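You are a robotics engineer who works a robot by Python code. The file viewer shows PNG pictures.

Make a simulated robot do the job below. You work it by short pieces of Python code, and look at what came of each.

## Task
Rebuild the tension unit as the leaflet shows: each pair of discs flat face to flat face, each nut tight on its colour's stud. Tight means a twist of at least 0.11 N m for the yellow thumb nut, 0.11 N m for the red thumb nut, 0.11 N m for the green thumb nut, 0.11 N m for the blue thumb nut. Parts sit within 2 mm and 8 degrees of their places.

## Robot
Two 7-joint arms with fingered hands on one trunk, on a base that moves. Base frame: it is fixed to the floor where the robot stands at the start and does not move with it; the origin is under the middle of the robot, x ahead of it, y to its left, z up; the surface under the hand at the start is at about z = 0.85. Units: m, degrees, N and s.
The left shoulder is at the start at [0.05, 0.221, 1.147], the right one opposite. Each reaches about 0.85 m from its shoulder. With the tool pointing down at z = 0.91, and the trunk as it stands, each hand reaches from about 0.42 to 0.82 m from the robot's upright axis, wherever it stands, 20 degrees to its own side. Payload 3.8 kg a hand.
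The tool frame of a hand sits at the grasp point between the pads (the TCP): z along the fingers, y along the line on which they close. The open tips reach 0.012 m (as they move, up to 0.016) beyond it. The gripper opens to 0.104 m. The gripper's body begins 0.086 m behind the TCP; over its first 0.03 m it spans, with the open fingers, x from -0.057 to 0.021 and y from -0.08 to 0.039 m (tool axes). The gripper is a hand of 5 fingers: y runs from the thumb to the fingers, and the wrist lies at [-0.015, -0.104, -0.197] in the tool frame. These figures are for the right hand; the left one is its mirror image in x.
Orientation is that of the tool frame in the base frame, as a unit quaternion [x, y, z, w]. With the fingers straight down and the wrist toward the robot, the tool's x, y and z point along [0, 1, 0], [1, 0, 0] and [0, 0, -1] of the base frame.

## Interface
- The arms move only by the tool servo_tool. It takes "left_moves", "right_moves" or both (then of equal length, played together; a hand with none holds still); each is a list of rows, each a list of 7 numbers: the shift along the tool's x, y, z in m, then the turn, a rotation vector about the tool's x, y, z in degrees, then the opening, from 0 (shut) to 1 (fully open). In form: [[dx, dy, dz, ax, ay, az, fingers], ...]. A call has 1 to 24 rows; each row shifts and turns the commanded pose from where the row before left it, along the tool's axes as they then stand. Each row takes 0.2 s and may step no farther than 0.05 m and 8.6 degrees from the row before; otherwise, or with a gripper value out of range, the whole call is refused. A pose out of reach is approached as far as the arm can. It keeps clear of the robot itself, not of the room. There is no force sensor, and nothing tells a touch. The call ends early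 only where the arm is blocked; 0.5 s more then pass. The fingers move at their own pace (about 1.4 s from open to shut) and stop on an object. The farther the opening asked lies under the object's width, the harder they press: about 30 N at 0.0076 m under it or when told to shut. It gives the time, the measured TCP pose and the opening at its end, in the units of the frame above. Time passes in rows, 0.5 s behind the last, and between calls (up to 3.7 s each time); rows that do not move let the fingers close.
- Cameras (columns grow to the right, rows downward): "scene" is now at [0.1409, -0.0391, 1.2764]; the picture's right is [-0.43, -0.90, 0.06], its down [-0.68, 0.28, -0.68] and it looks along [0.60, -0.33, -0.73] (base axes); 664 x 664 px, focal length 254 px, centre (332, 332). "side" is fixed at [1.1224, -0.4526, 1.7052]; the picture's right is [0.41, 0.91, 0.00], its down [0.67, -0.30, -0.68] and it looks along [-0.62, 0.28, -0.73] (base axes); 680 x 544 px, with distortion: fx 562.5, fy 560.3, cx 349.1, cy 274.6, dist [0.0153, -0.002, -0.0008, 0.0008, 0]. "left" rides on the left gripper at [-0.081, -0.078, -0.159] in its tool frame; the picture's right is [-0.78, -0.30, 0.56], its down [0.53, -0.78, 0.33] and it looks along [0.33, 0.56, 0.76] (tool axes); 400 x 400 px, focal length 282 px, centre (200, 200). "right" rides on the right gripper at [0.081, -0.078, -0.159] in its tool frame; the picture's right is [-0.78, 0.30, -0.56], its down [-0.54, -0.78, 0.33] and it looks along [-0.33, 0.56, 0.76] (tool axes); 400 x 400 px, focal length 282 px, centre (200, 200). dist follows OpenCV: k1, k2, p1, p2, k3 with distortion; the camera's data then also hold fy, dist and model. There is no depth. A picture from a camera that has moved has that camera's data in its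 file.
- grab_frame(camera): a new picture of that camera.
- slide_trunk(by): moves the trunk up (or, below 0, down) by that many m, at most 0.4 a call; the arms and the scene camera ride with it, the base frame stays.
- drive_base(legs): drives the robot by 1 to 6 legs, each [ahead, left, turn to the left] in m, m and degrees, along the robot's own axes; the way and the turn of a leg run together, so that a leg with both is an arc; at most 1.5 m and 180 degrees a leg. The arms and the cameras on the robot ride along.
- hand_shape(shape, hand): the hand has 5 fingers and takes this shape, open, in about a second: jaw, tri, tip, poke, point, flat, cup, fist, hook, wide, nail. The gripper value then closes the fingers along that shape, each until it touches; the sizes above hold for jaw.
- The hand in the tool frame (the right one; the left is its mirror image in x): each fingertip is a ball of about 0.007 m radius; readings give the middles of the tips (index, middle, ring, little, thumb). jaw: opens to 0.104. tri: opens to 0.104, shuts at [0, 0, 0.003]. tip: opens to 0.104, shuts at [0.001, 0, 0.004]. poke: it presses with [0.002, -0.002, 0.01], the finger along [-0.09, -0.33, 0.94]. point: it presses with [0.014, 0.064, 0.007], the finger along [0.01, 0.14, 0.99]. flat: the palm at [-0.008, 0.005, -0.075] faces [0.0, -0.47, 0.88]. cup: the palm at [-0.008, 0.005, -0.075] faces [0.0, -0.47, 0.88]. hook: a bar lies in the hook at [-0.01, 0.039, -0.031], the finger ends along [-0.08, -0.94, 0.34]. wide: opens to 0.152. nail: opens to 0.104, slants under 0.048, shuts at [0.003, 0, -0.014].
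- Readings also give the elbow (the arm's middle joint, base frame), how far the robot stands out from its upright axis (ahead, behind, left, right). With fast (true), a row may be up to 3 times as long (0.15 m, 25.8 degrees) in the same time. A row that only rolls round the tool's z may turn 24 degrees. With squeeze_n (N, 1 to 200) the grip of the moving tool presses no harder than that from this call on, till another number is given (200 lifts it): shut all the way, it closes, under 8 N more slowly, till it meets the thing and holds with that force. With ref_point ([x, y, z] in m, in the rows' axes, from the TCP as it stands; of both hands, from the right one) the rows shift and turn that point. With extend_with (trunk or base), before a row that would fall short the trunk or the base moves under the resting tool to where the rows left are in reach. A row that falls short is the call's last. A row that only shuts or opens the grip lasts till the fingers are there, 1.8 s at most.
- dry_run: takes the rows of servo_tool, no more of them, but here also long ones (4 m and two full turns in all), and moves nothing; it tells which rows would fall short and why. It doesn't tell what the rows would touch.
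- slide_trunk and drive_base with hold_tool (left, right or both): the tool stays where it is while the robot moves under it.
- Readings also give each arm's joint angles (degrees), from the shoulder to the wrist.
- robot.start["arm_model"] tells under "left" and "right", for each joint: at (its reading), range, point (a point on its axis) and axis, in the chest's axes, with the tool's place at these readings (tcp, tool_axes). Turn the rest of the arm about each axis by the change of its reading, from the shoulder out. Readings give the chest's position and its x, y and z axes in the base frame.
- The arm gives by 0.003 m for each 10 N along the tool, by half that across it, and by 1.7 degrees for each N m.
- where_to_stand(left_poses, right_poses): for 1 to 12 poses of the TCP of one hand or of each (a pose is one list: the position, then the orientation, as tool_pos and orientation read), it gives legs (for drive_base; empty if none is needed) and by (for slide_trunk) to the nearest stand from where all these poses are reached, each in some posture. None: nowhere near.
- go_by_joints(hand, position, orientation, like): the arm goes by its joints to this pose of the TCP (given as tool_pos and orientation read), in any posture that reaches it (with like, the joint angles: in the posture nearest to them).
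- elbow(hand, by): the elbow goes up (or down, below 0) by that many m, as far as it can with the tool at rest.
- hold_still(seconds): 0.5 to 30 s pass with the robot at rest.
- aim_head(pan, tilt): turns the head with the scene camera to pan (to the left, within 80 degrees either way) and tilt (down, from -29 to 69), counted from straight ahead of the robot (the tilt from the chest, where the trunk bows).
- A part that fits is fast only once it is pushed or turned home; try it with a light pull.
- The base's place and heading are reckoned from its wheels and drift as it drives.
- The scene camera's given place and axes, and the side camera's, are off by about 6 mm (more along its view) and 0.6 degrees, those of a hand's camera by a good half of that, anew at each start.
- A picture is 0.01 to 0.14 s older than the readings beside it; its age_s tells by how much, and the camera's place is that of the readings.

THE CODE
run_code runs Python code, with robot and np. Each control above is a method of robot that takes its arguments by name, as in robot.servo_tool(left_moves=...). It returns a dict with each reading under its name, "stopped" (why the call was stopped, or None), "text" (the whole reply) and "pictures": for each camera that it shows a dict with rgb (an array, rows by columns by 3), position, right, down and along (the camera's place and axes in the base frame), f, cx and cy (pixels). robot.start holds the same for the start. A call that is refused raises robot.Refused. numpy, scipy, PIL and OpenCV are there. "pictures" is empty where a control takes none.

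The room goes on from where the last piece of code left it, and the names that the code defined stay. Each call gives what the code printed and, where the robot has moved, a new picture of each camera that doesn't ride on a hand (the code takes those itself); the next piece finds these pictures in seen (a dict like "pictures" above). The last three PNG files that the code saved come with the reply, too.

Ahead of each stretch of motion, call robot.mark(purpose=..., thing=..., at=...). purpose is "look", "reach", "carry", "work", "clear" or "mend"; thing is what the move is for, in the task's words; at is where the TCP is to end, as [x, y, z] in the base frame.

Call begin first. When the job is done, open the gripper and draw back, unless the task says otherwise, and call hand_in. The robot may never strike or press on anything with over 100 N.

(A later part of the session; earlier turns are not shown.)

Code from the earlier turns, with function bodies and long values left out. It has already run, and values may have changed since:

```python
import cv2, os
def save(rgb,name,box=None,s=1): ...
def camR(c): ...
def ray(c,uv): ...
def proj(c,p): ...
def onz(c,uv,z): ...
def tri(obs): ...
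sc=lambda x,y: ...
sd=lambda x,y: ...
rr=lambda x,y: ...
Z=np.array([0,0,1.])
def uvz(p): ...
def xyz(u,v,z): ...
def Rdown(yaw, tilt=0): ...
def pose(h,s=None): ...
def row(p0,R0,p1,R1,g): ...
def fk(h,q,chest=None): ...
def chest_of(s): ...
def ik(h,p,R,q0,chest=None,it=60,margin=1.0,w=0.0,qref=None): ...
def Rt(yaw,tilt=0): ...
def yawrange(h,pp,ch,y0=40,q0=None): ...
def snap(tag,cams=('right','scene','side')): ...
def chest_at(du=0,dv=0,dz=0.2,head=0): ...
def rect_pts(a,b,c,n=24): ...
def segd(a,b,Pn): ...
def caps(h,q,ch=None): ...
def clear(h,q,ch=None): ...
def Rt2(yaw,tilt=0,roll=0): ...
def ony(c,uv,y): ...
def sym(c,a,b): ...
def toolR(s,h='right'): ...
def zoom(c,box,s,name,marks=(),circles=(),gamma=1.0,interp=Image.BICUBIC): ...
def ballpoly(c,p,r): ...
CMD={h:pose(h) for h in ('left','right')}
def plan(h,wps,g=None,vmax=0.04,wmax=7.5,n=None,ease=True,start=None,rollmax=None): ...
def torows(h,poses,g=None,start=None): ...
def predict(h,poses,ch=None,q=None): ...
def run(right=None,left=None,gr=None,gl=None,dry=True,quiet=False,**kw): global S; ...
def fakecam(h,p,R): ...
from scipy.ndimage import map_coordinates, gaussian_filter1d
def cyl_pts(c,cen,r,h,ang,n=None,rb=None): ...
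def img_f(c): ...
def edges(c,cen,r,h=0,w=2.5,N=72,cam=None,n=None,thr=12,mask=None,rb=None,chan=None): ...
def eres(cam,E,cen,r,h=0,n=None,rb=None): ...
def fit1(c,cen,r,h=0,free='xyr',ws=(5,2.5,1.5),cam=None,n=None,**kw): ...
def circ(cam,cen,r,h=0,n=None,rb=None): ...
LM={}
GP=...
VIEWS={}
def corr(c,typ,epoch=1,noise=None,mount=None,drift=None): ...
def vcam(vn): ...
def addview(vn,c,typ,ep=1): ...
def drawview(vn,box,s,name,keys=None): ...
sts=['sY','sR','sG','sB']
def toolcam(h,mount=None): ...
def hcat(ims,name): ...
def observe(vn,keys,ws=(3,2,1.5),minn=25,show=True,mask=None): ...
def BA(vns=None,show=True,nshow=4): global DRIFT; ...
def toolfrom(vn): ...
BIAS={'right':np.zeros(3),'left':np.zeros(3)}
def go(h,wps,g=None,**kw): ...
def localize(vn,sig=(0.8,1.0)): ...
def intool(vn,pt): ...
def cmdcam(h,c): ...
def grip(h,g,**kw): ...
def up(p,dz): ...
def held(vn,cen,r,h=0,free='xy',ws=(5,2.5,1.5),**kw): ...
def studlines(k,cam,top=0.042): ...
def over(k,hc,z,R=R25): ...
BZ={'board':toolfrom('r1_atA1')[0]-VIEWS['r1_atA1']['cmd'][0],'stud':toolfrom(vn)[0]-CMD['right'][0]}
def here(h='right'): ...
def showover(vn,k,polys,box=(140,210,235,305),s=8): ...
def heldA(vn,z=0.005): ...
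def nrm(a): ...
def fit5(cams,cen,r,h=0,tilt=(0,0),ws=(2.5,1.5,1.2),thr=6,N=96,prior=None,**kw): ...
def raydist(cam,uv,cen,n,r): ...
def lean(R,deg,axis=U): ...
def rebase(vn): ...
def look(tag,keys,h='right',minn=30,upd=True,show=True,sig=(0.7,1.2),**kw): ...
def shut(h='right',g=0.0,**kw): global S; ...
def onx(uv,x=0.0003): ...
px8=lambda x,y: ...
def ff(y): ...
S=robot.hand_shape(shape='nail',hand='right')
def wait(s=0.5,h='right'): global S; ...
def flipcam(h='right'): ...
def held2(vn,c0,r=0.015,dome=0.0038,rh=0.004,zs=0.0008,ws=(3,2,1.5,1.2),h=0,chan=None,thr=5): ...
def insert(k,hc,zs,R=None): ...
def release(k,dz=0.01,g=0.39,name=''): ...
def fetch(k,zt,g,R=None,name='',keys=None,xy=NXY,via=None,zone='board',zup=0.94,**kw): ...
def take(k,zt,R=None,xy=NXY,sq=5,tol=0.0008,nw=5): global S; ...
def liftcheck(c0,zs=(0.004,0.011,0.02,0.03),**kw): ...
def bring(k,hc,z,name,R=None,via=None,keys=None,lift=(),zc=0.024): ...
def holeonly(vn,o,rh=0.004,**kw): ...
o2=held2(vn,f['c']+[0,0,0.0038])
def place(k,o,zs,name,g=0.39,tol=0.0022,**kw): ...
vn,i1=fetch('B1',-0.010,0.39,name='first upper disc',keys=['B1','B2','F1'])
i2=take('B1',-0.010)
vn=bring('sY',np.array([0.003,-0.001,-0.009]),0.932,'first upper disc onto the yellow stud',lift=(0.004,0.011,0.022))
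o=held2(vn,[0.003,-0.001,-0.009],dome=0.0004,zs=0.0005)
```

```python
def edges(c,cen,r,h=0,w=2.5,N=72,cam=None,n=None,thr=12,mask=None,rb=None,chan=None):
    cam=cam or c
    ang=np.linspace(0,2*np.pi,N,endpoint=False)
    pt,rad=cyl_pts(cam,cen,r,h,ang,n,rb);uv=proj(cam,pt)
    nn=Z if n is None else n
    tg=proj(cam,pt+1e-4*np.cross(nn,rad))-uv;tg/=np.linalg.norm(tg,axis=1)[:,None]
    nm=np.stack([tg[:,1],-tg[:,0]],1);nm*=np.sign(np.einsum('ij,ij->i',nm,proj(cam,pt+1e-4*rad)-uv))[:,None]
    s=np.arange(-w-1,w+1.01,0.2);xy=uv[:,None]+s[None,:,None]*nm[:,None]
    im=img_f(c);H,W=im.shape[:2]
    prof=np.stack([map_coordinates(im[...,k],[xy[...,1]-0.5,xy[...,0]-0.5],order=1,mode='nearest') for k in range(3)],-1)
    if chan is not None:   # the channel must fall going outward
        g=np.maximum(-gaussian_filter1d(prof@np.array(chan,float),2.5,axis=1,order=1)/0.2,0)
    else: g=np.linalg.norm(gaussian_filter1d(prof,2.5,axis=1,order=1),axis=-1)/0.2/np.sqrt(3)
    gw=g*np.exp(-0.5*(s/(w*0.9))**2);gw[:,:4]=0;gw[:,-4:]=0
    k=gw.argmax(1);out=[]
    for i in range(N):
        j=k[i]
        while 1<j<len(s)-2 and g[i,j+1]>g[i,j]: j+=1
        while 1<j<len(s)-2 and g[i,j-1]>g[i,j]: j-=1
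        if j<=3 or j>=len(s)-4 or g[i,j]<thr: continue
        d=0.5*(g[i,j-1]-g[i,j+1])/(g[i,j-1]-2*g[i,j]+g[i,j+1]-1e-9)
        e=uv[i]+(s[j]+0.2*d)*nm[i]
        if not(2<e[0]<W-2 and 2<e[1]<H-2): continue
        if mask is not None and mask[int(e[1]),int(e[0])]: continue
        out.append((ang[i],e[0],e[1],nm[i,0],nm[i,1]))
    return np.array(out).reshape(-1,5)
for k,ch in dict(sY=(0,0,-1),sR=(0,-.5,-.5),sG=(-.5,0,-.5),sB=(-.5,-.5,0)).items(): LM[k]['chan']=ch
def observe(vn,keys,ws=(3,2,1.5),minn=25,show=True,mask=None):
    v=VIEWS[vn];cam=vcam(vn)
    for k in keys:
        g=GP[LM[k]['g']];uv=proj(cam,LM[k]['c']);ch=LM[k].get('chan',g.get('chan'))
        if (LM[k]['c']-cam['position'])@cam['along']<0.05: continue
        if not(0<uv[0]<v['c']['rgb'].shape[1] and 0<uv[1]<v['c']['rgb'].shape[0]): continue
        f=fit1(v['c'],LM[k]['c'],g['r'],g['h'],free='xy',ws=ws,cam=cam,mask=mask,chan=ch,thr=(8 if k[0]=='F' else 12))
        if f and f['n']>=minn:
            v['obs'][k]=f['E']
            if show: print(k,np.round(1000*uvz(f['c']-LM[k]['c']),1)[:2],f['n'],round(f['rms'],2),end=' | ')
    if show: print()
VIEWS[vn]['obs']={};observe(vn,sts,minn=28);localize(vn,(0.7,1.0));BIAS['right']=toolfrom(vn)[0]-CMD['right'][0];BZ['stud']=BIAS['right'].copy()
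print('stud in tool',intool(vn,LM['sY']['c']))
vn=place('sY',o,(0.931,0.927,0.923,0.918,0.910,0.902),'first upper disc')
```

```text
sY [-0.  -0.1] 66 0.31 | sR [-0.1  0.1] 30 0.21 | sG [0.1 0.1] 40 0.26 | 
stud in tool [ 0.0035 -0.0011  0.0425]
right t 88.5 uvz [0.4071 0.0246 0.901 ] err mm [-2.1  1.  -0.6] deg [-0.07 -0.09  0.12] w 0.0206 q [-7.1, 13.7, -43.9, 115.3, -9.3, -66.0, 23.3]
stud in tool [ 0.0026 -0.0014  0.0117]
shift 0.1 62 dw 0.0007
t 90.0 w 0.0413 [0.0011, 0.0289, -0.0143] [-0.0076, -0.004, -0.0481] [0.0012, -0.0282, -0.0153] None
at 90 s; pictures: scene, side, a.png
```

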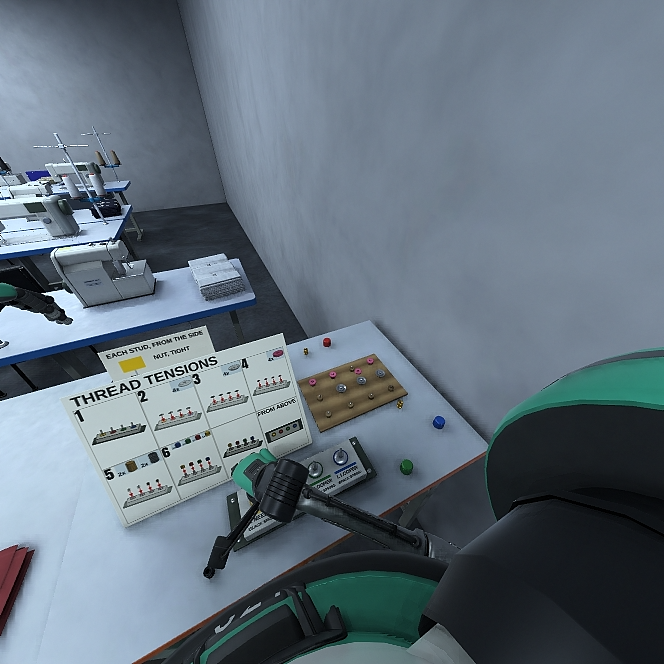

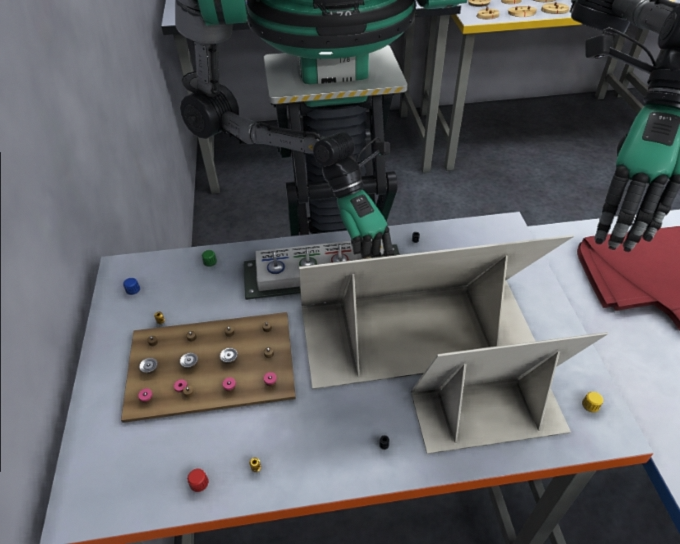

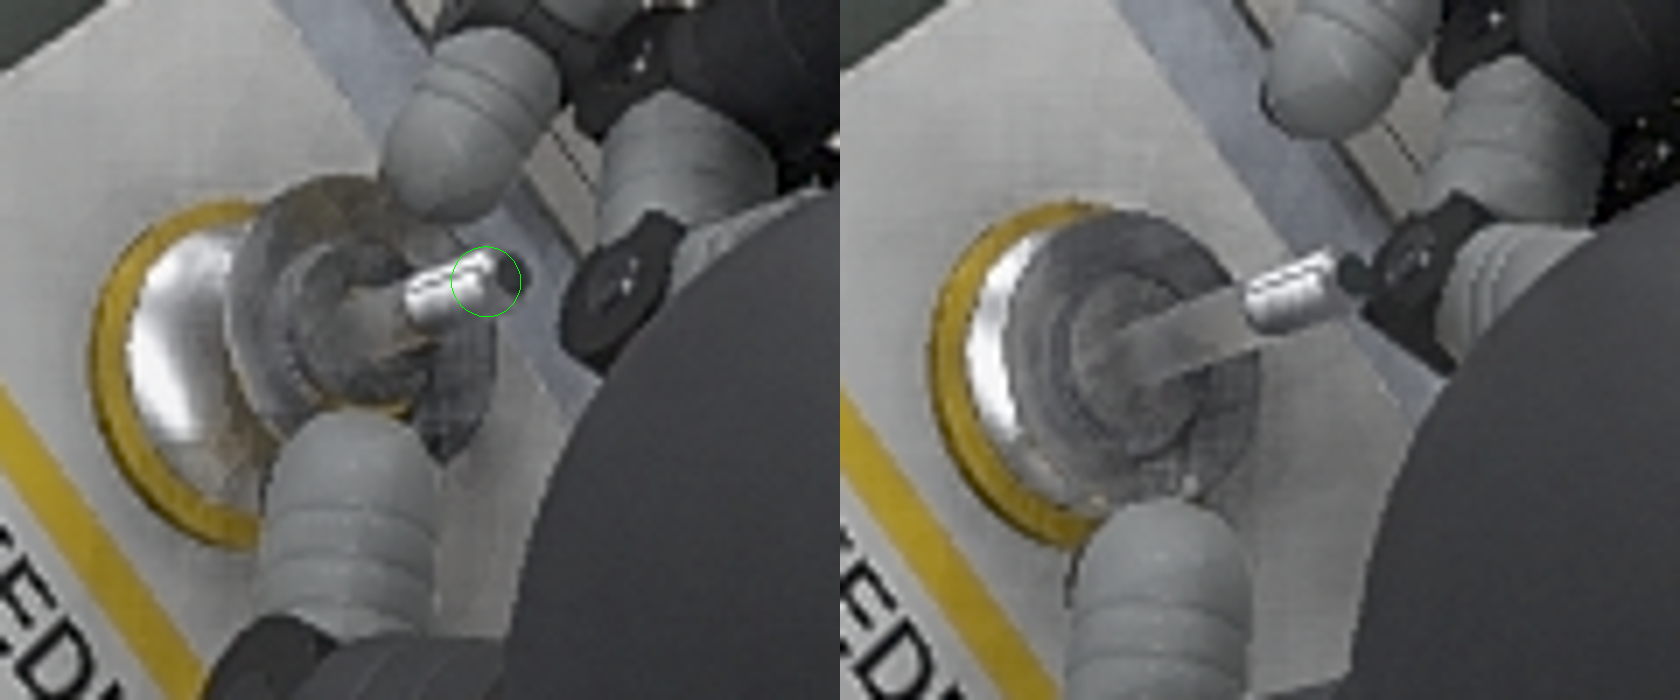

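```python
def upper(part,stud,name,keys,R=None):
    BZ['board']=0.5*BZ['board']+0.5*xyz(-0.0018,0.0016,0.0)
    vn,i1=fetch(part,-0.010,0.39,name=name,keys=keys,R=R)
    i2=take(part,-0.010,R=R,tol=0.001);hcat([i1,i2],'b.png')
    assert 0.017<S['right_gripper_width']<0.025
    vn=bring(stud,np.array([0.0024,-0.0011,-0.009]),0.932,name+' onto its stud',lift=(0.004,0.011,0.022))
    assert S['right_gripper_width']>0.015
    o=held2(vn,[0.0025,-0.001,-0.009],dome=0.0004,zs=0.0005);showover(vn,stud,o['polys'],box=(145,205,240,300));return vn,o
vn,o=upper('B2','sR','second upper disc',['B2','B3','F1','F2'])
```

```text
16 [ 13.  34. -21.  80.  48. -47. -18.] 0.0001 (np.float64(0.042), 'fing')
right t 93.7 uvz [ 0.5956 -0.2694  0.862 ] err mm [-1.4  1.1 -0.3] deg [-0.07 -0.09  0.12] w 0.0414 q [12.6, 34.2, -20.4, 81.0, 47.1, -47.5, -17.9]
B2 [ 0.7 -1. ] 54 0.21 | B3 [ 0.9 -1.4] 36 0.23 | F1 [ 0.5 -0.7] 59 0.23 | 
r38_atB2 noise [-0.3  0.9 -0.2  1.5 -1.  -1.7] tool [ 0.5951 -0.2685  0.8618] bias [-2.   2.1 -0.5] rot [ 0.05 -0.1  -0.04]
part in tool [ 0.0017 -0.0013 -0.0099] [0.0011, 0.0289, -0.0143] [0.0012, -0.0282, -0.0153]
t 95.7 w 0.0212 [0.0016, 0.0172, -0.0143] [0.0021, -0.02, -0.0152] None
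16 [-10.  24. -36. 126.   1. -68.  20.] 0.0001 (np.float64(0.046), 'fing')
right t 99.3 uvz [ 0.4081 -0.0398  0.9307] err mm [-0.8  1.7 -0.9] deg [-0.16 -0.01  0.12] w 0.0213 q [-10.6, 22.9, -35.9, 126.2, -0.1, -68.2, 19.4]
sY [-0.3  0.8] 51 0.19 | sR [-0.3  1.2] 70 0.19 | sG [-0.3  1.6] 31 0.16 | sB [-0.3  2. ] 41 0.21 | 
r39_oversR noise [-0.5 -0.9  1.1 -0.1  0.2  0. ] tool [ 0.4078 -0.0408  0.9318] bias [-1.   0.7  0.2] rot [-0.09  0.01  0.06]
stud in tool [ 0.0029 -0.0019  0.0423]
held c [ 0.0021 -0.0015 -0.0091] hole [ 0.0021 -0.0015 -0.0095] tilt 1.5 [0.0251 0.0059] (75, 18)
at 99 s; pictures: scene, side, b.png, a.png
```

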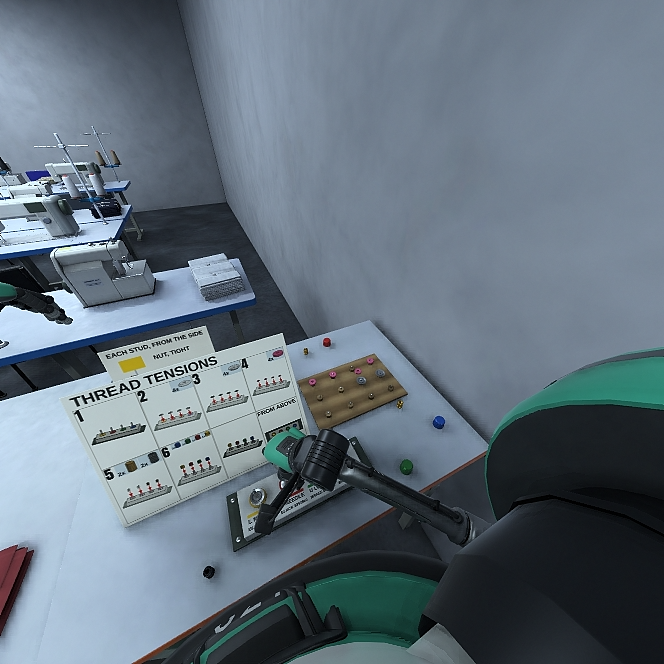

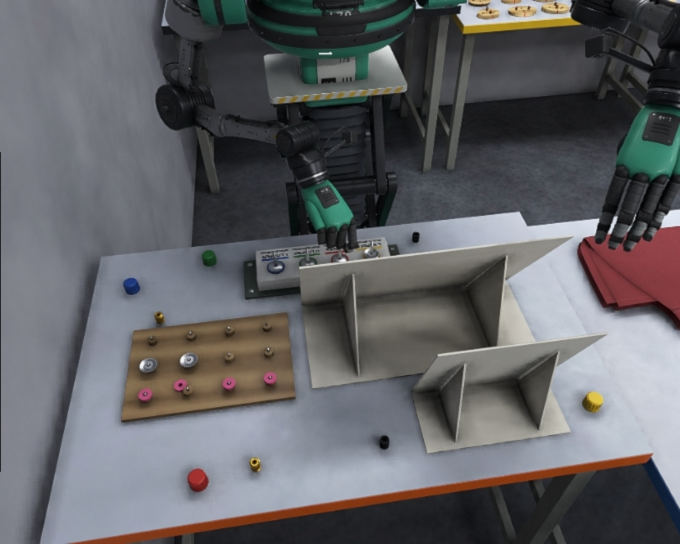

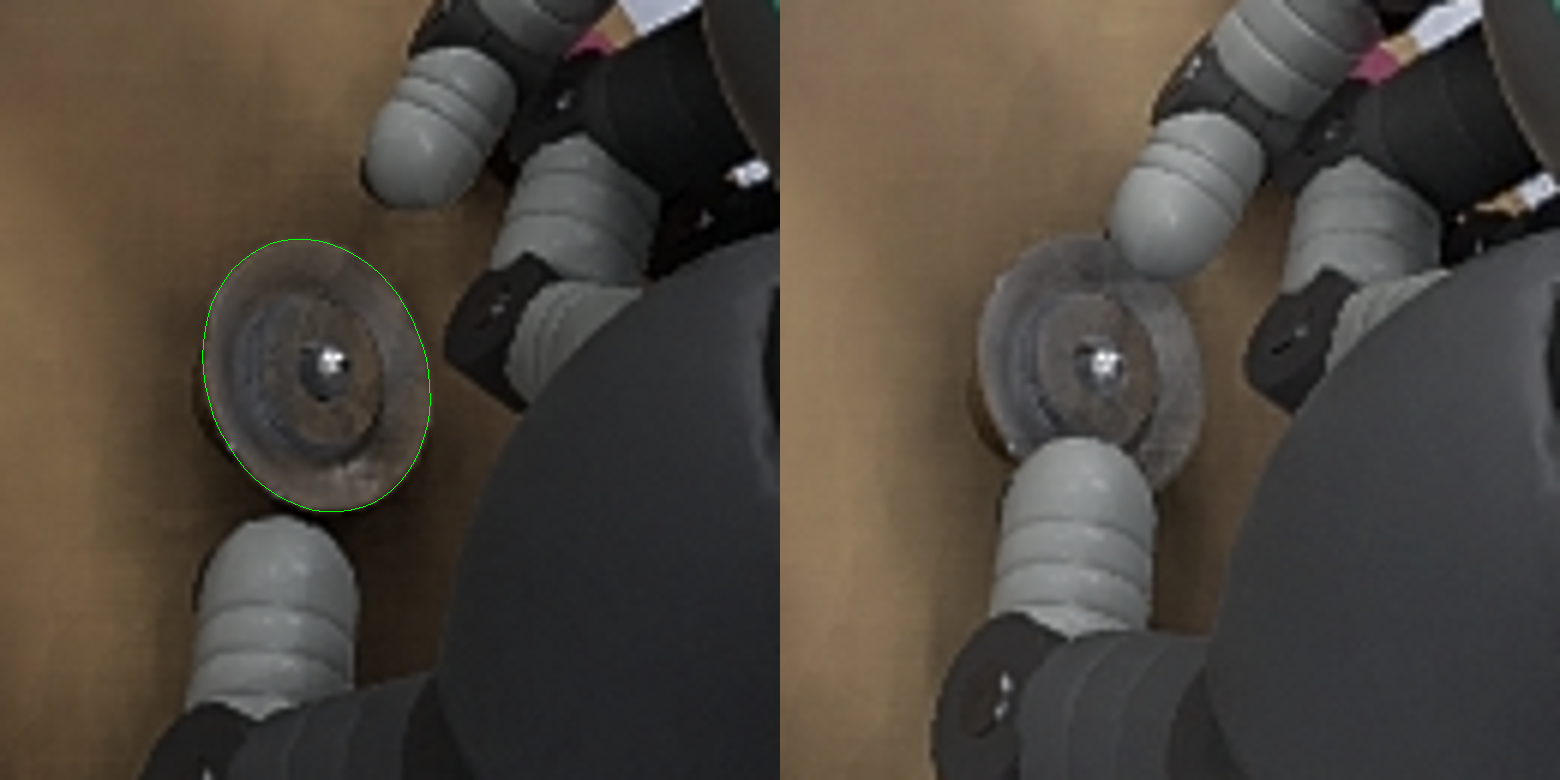

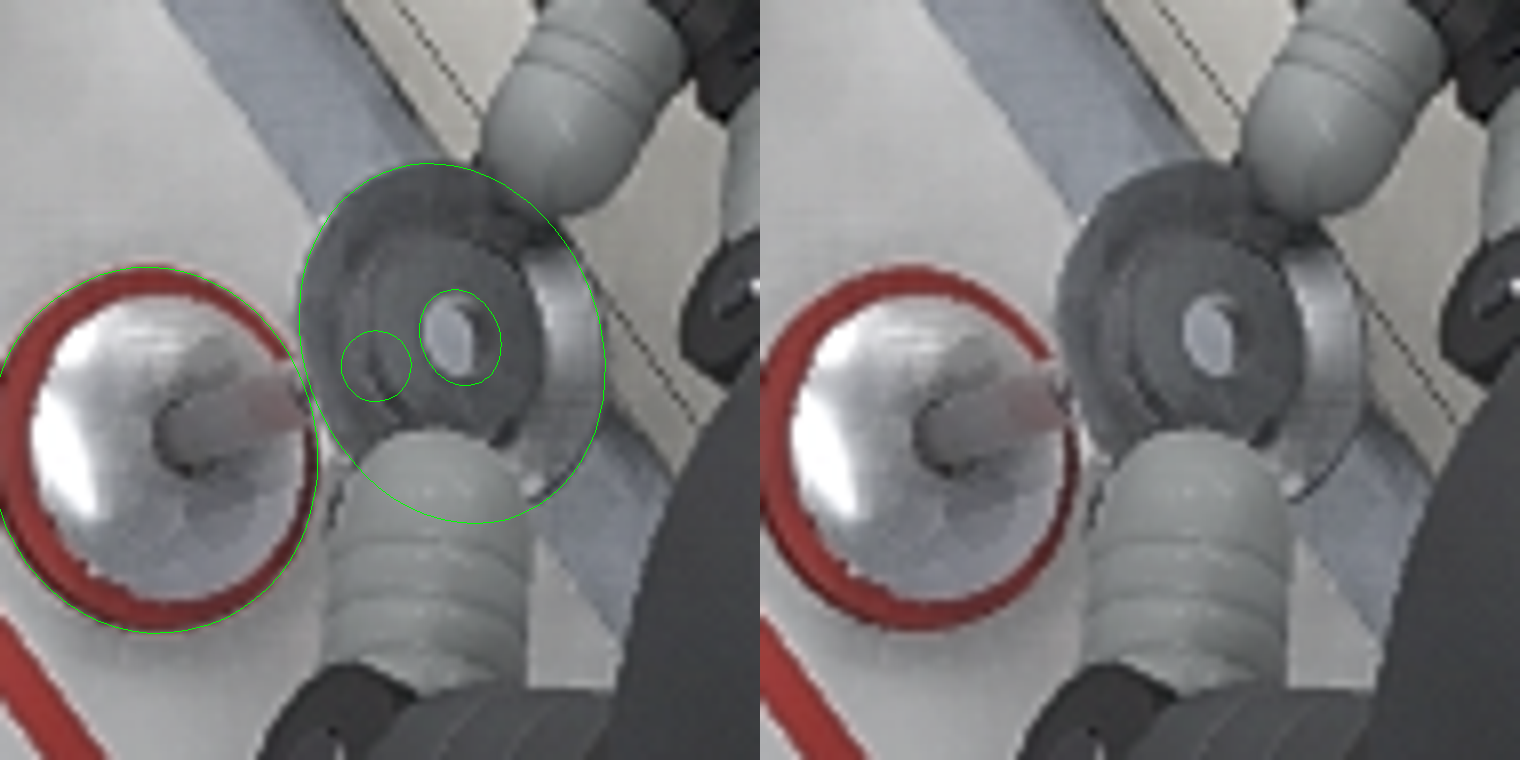

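```python
ZS_B=(0.930,0.926,0.922,0.917,0.910,0.902)
vn=place('sR',o,ZS_B,'second upper disc');os.replace('a.png','c.png')
vn,o=upper('B3','sG','third upper disc',['B3','B4','F1','F2'])
```

```text
right t 101.0 uvz [ 0.4055 -0.0384  0.9042] err mm [-2.6  2.7  2.4] deg [-0.07 -0.09  0.12] w 0.0213 q [-11.7, 22.8, -36.5, 121.8, -1.4, -63.0, 20.0]
stud in tool [ 0.0013 -0.0011  0.0132]
shift 0.2 53 dw 0.0
t 102.5 w 0.0407 [0.0019, 0.0271, -0.0134] [-0.0078, -0.0038, -0.0476] [0.0008, -0.029, -0.0139] None
16 [ 14.  39. -18.  74.  60. -47. -30.] 0.0 (np.float64(0.042), 'fing')
right t 106.2 uvz [ 0.595  -0.3397  0.8617] err mm [-1.1  1.1 -0.2] deg [-0.07 -0.09  0.12] w 0.0405 q [13.3, 39.4, -17.5, 74.6, 59.5, -46.4, -29.8]
B3 [0.2 0.6] 51 0.23 | B4 [0.4 0.3] 32 0.18 | F1 [-0.3  0.5] 56 0.22 | F2 [-0.3  0.7] 58 0.24 | 
r42_atB3 noise [-0.4 -0.5 -0.   1.3 -1.6 -1.8] tool [ 0.5949 -0.3402  0.8617] bias [-1.3  0.6 -0.2] rot [ 0.04 -0.14 -0.05]
part in tool [ 0.0034 -0.001  -0.0099] [0.0014, 0.0274, -0.014] [0.0013, -0.0274, -0.0149]
settle [-0.6186  1.2694 -0.0765]
t 108.6 w 0.0207 [0.0019, 0.0176, -0.0133] [0.0018, -0.0202, -0.0153] None
16 [-15.  34. -27. 130.  10. -63.  18.] 0.0001 (np.float64(0.046), 'fing')
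right t 112.4 uvz [ 0.4055 -0.1044  0.9307] err mm [-1.8  1.9 -1.1] deg [-0.16 -0.01  0.12] w 0.0201 q [-16.4, 32.5, -26.4, 130.1, 9.6, -62.9, 16.9]
sY [-0.7  0.2] 43 0.16 | sR [-0.7  0.4] 49 0.18 | sG [-0.7  0.3] 61 0.18 | sB [-0.6  0.3] 30 0.18 | 
r43_oversG noise [ 0.4 -0.5  0.1  0.3 -0.1 -0.4] tool [ 0.4061 -0.1047  0.9308] bias [-1.3  1.6 -1. ] rot [-0.06 -0.01  0.04]
stud in tool [ 0.0015 -0.0012  0.0413]
held c [ 0.0025 -0.0008 -0.0088] hole [ 0.0025 -0.0008 -0.0092] tilt 3.5 [0.044  0.0411] (83, 15)
at 112 s; pictures: scene, side, c.png, b.png, a.png
```

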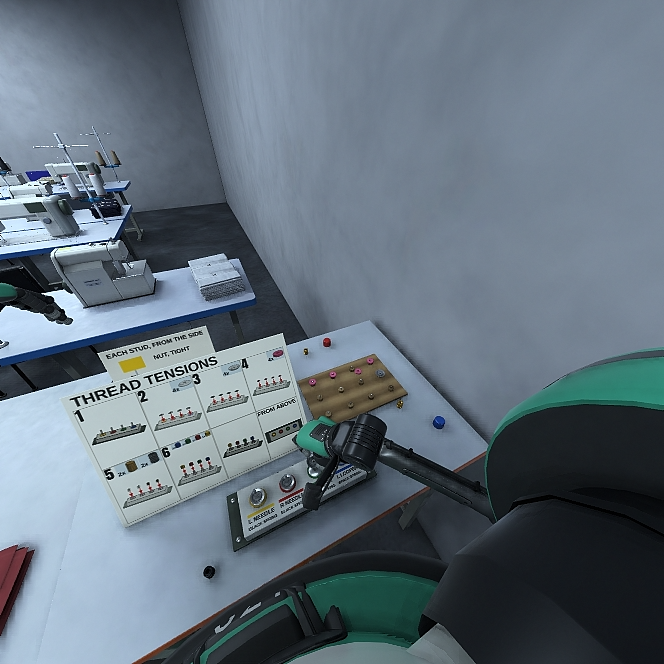

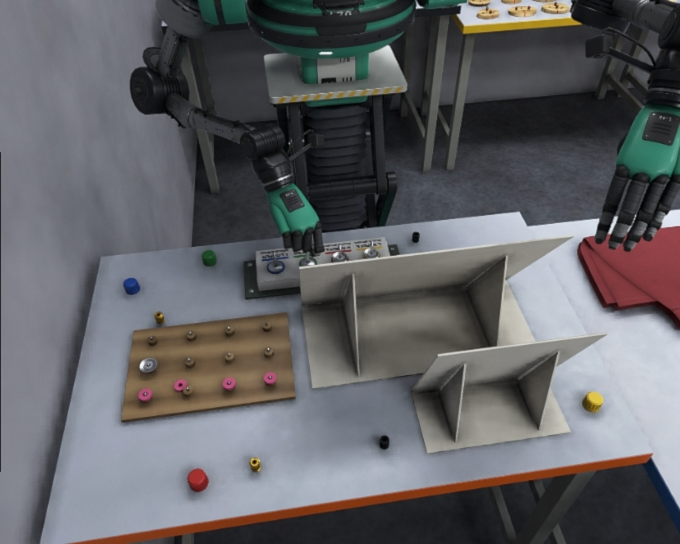

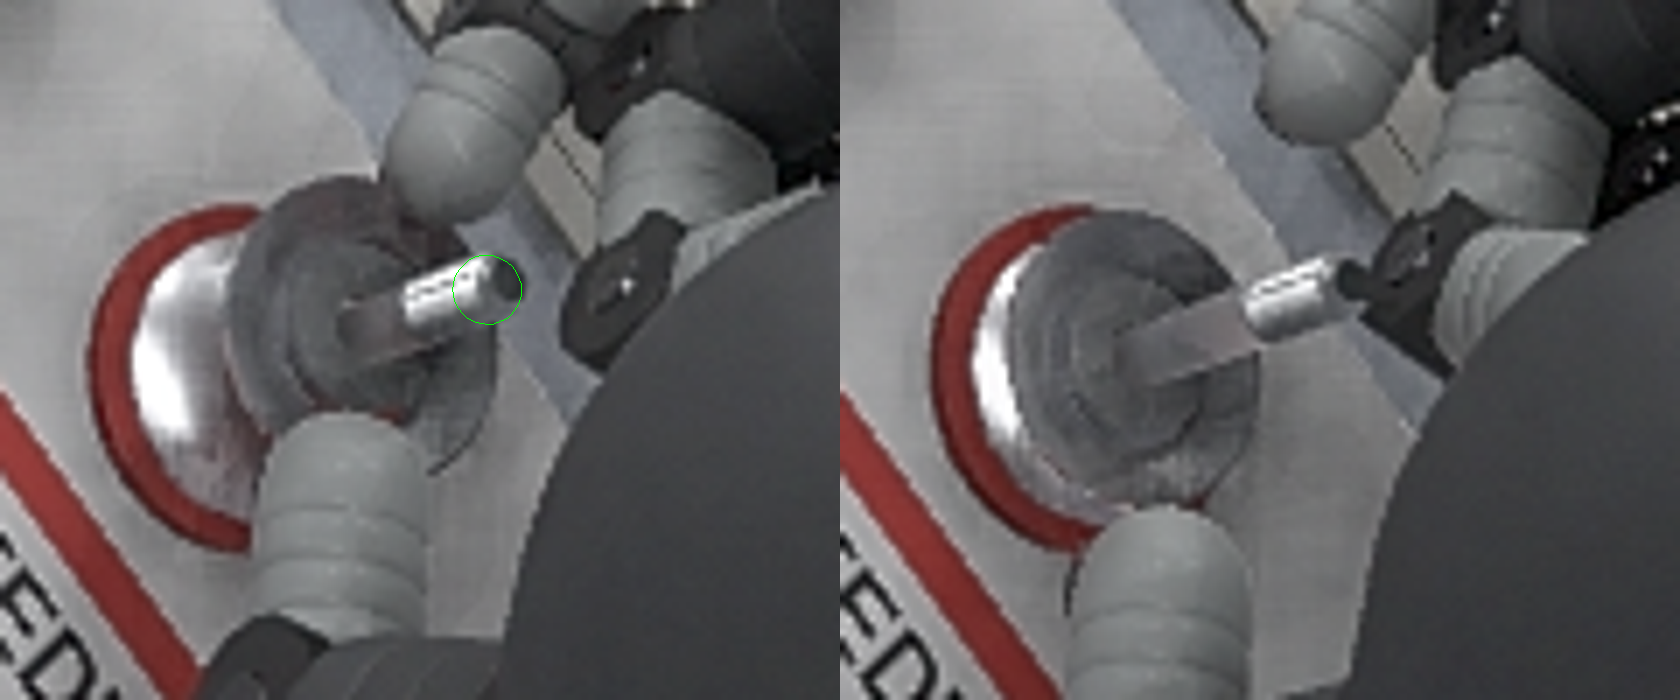

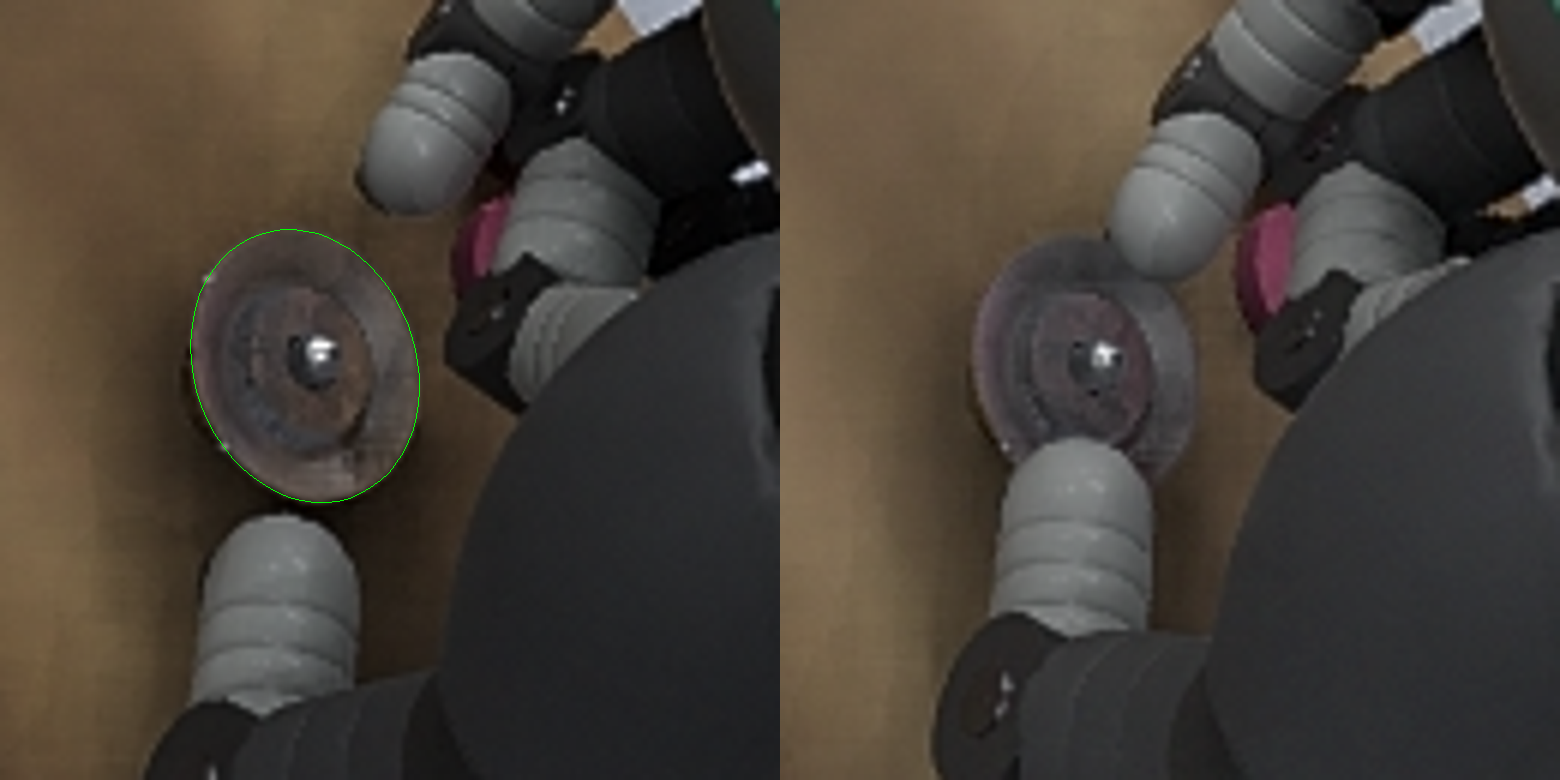

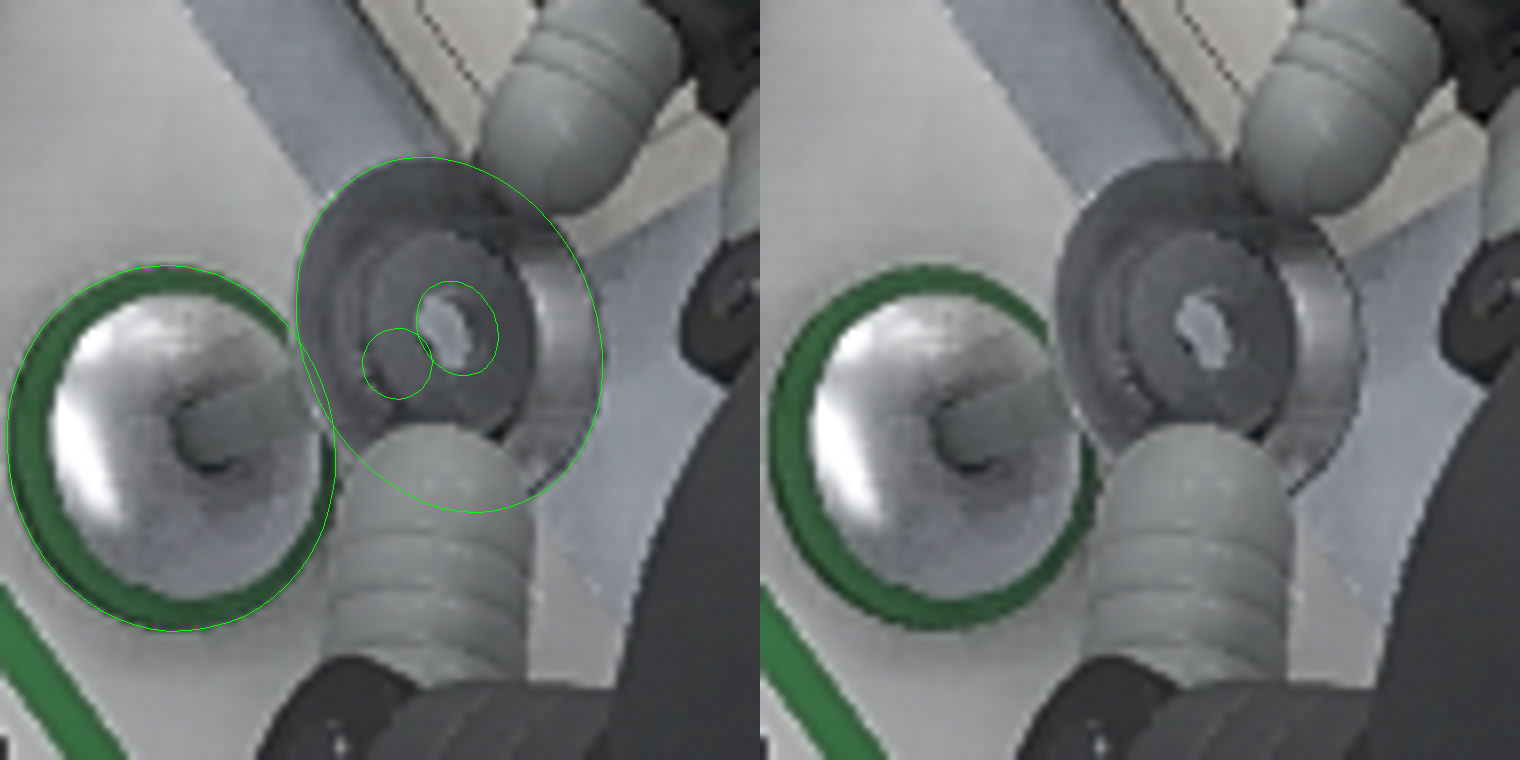

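```python
BZ['stud']=xyz(-0.0014,0.0011,0.0)
vn=place('sG',o,ZS_B,'third upper disc');os.replace('a.png','c.png')
vn,o=upper('B4','sB','fourth upper disc',['B4','F2','F3'])
```

```text
right t 114.2 uvz [ 0.4061 -0.1063  0.9035] err mm [-1.2  1.1  0.5] deg [-0.07 -0.09  0.12] w 0.0192 q [-17.2, 32.1, -27.1, 125.7, 8.5, -58.1, 16.5]
stud in tool [ 0.003  -0.0003  0.0142]
shift 0.2 65 dw -0.0009
t 115.7 w 0.0408 [0.0011, 0.0281, -0.0127] [-0.008, -0.0045, -0.0475] [0.0015, -0.0289, -0.0152] None
16 [ 16.  42. -15.  64.  71. -47. -44.] 0.0001 (np.float64(0.042), 'fing')
right t 119.3 uvz [ 0.5934 -0.4086  0.8627] err mm [-1.7  1.4  0.9] deg [-0.07 -0.09  0.12] w 0.0408 q [15.9, 42.4, -15.1, 64.8, 70.9, -47.4, -43.6]
B4 [ 1.3 -0.1] 40 0.17 | F2 [0.8 0.5] 54 0.2 | F3 [1.1 0.4] 52 0.2 | 
r46_atB4 noise [-0.8  0.2 -0.6  1.1 -1.1 -2.6] tool [ 0.5927 -0.4086  0.8621] bias [-2.5  1.3  0.4] rot [ 0.03 -0.1  -0.09]
part in tool [ 0.0014 -0.0002 -0.0095] [0.0013, 0.0268, -0.0134] [0.0015, -0.0289, -0.0152]
settle [ 0.9372 -0.2617 -0.4608]
t 121.5 w 0.0207 [0.0035, 0.017, -0.0128] [0.0027, -0.0204, -0.0154] None
16 [-23.  44. -16. 131.  21. -56.  15.] 0.0001 (np.float64(0.045), 'fing')
right t 125.1 uvz [ 0.4039 -0.1712  0.9313] err mm [-3.3  0.4 -0.7] deg [-0.09  0.07  0.12] w 0.0202 q [-23.9, 42.3, -14.7, 131.7, 21.1, -55.9, 13.7]
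sR [-2.1 -0.8] 46 0.2 | sG [-1.9 -0.4] 52 0.23 | sB [-1.9 -0. ] 68 0.22 | 
r47_oversB noise [ 1.3 -0.   1.2  0.1 -0.6 -0.9] tool [ 0.4052 -0.1709  0.9325] bias [-2.   0.7  0.5] rot [-0.04  0.    0.01]
stud in tool [ 0.0026 -0.0004  0.043 ]
held c [ 0.0024 -0.0013 -0.0089] hole [ 0.0024 -0.0013 -0.0093] tilt 2.2 [ 0.0299 -0.0247] (80, 11)
at 125 s; pictures: scene, side, c.png, b.png, a.png
```

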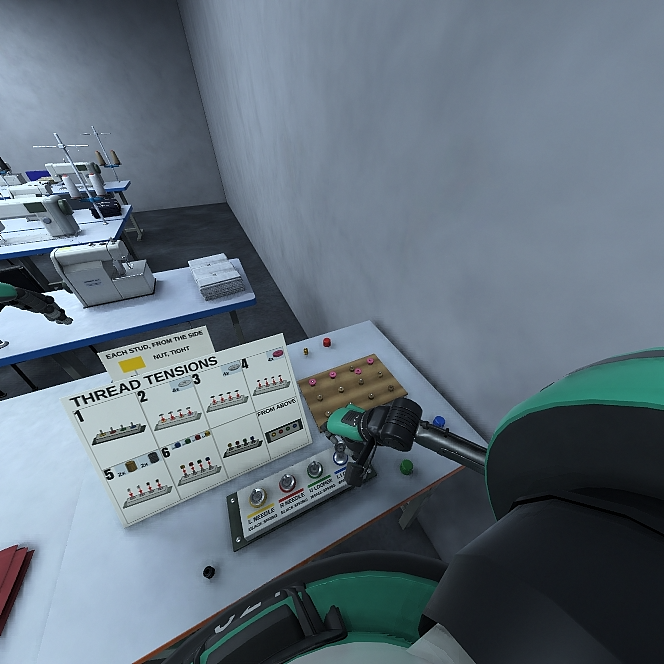

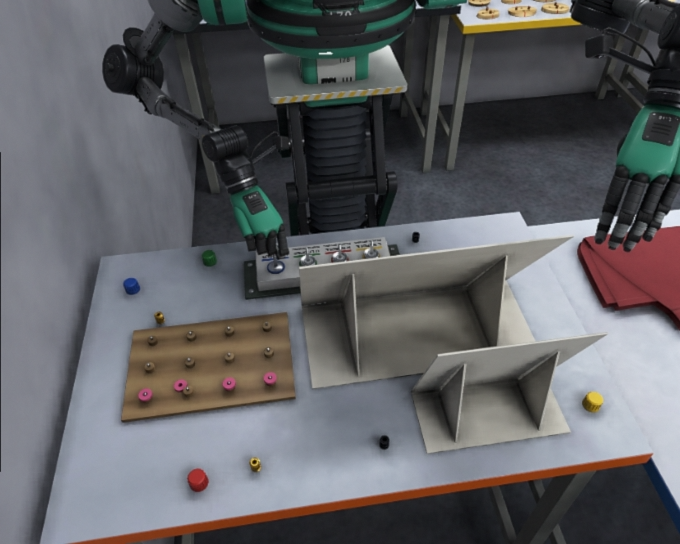

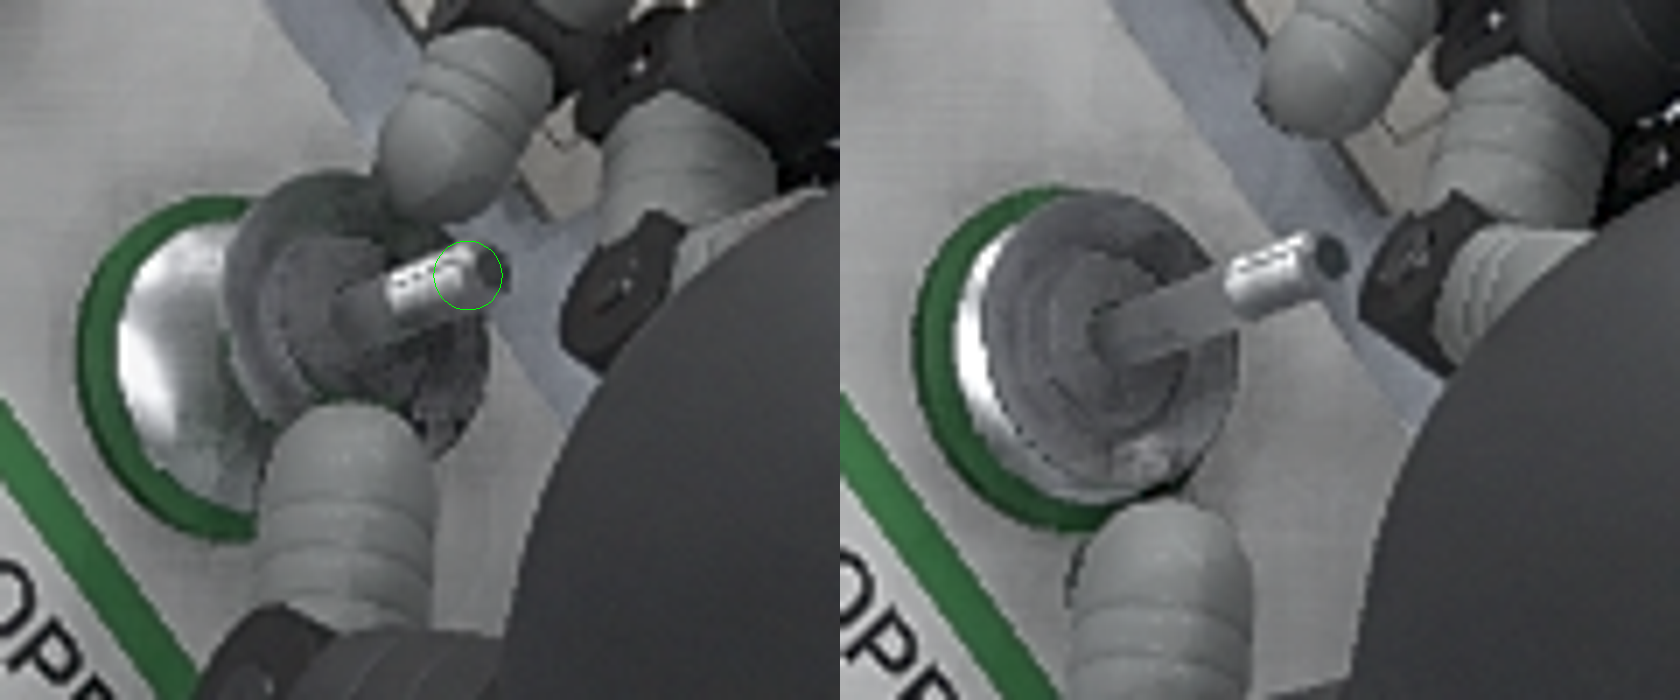

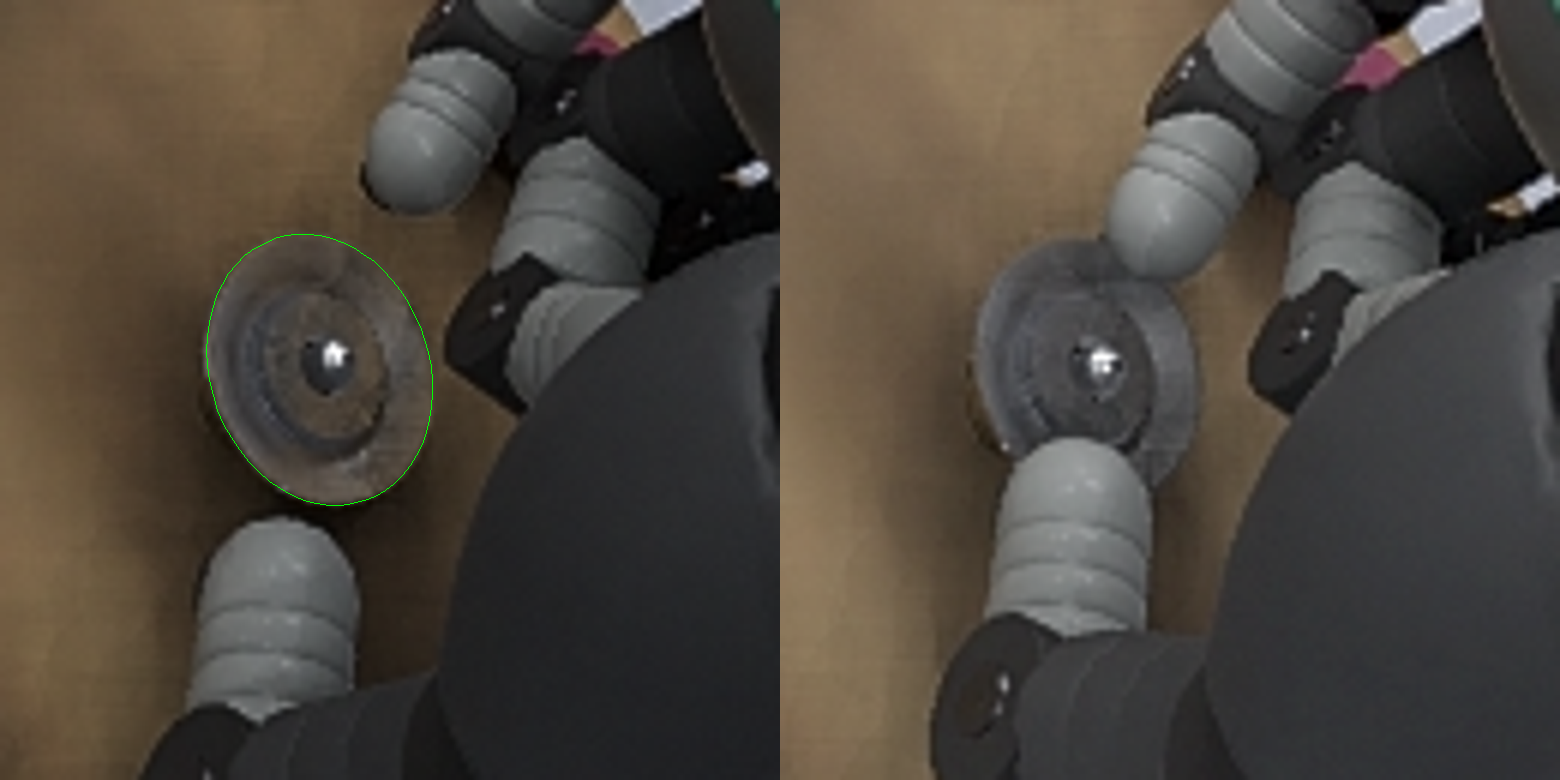

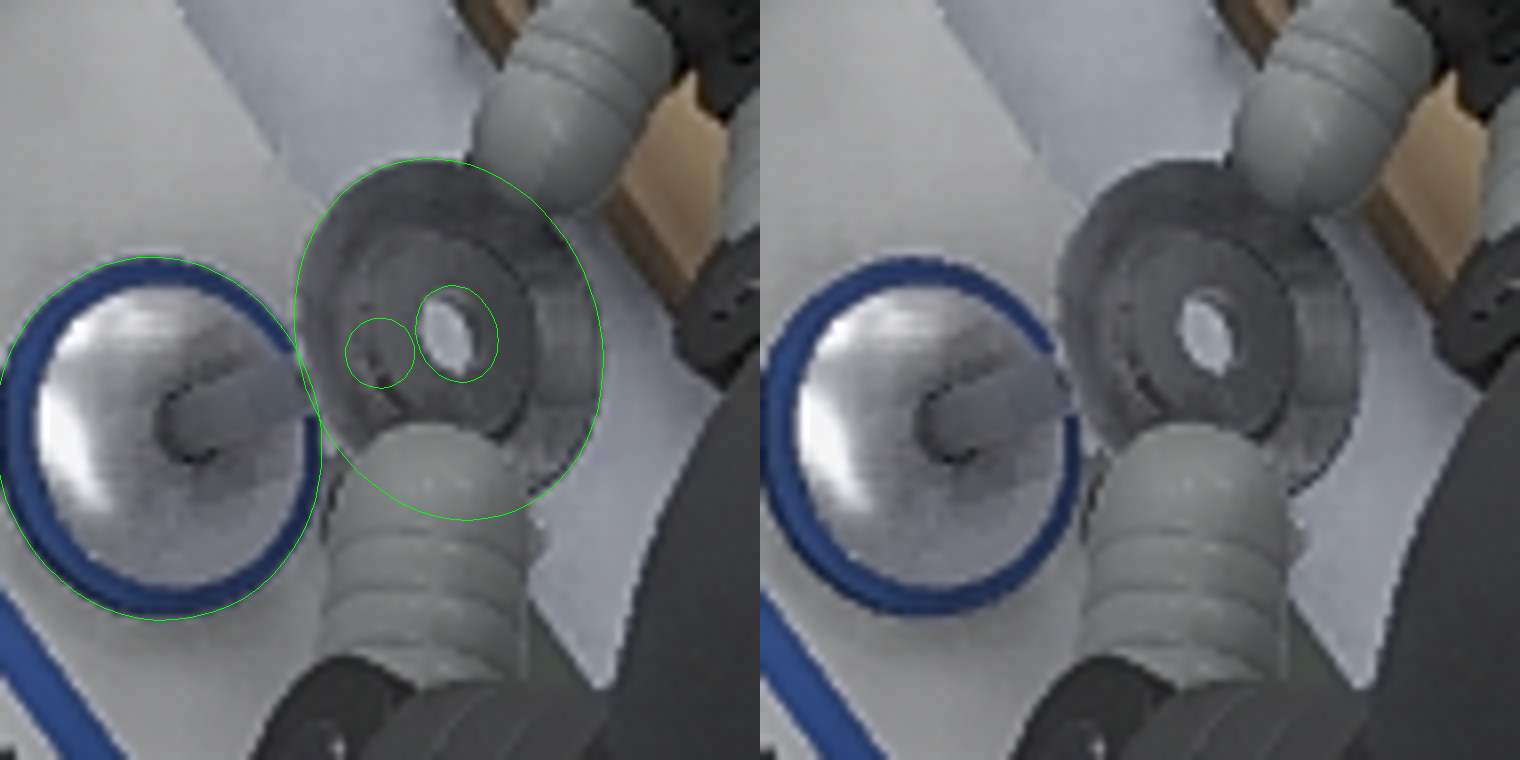

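```python
vn=place('sB',o,ZS_B,'fourth upper disc');os.replace('a.png','c.png')
R32=Rt(32);BZ['board']=xyz(-0.002,0.0015,-0.0003)
vn,i1=fetch('F1',-0.013,0.31,name='first felt',keys=['F1','F2','F3','F4'],R=R32);i1.save('a.png')
```

```text
right t 126.6 uvz [ 0.406  -0.1692  0.9017] err mm [-1.9  1.9  0.2] deg [-0.07 -0.09  0.12] w 0.0193 q [-23.3, 40.5, -17.2, 126.4, 19.4, -51.6, 12.5]
stud in tool [ 0.0023 -0.002   0.0126]
shift 0.7 61 dw -0.0009
t 128.1 w 0.0418 [0.0019, 0.028, -0.0142] [-0.0082, -0.0034, -0.048] [0.0016, -0.0285, -0.0147] None
13 [ 29.  24. -30.  63.  49. -47. -26.] 0.0001 (np.float64(0.024), 'fing')
right t 131.2 uvz [ 0.6563 -0.2003  0.8615] err mm [-1.6  0.1  0.9] deg [-0.18  0.14 -0.19] w 0.0334 q [28.3, 23.9, -28.8, 64.1, 48.0, -47.7, -25.5]
F1 [0.  0.5] 55 0.21 | F2 [-0.3  0.9] 30 0.11 | 
r50_atF1 noise [-0.3 -0.2  0.5 -1.   0.3  0.6] tool [ 0.6561 -0.2007  0.862 ] bias [-1.8 -0.3  1.4] rot [-0.15  0.09 -0.06]
part in tool [ 0.0036 -0.0002 -0.0113] [0.0024, 0.0236, -0.0139] [0.0017, -0.0229, -0.0156]
at 131 s; pictures: scene, side, c.png, a.png
```

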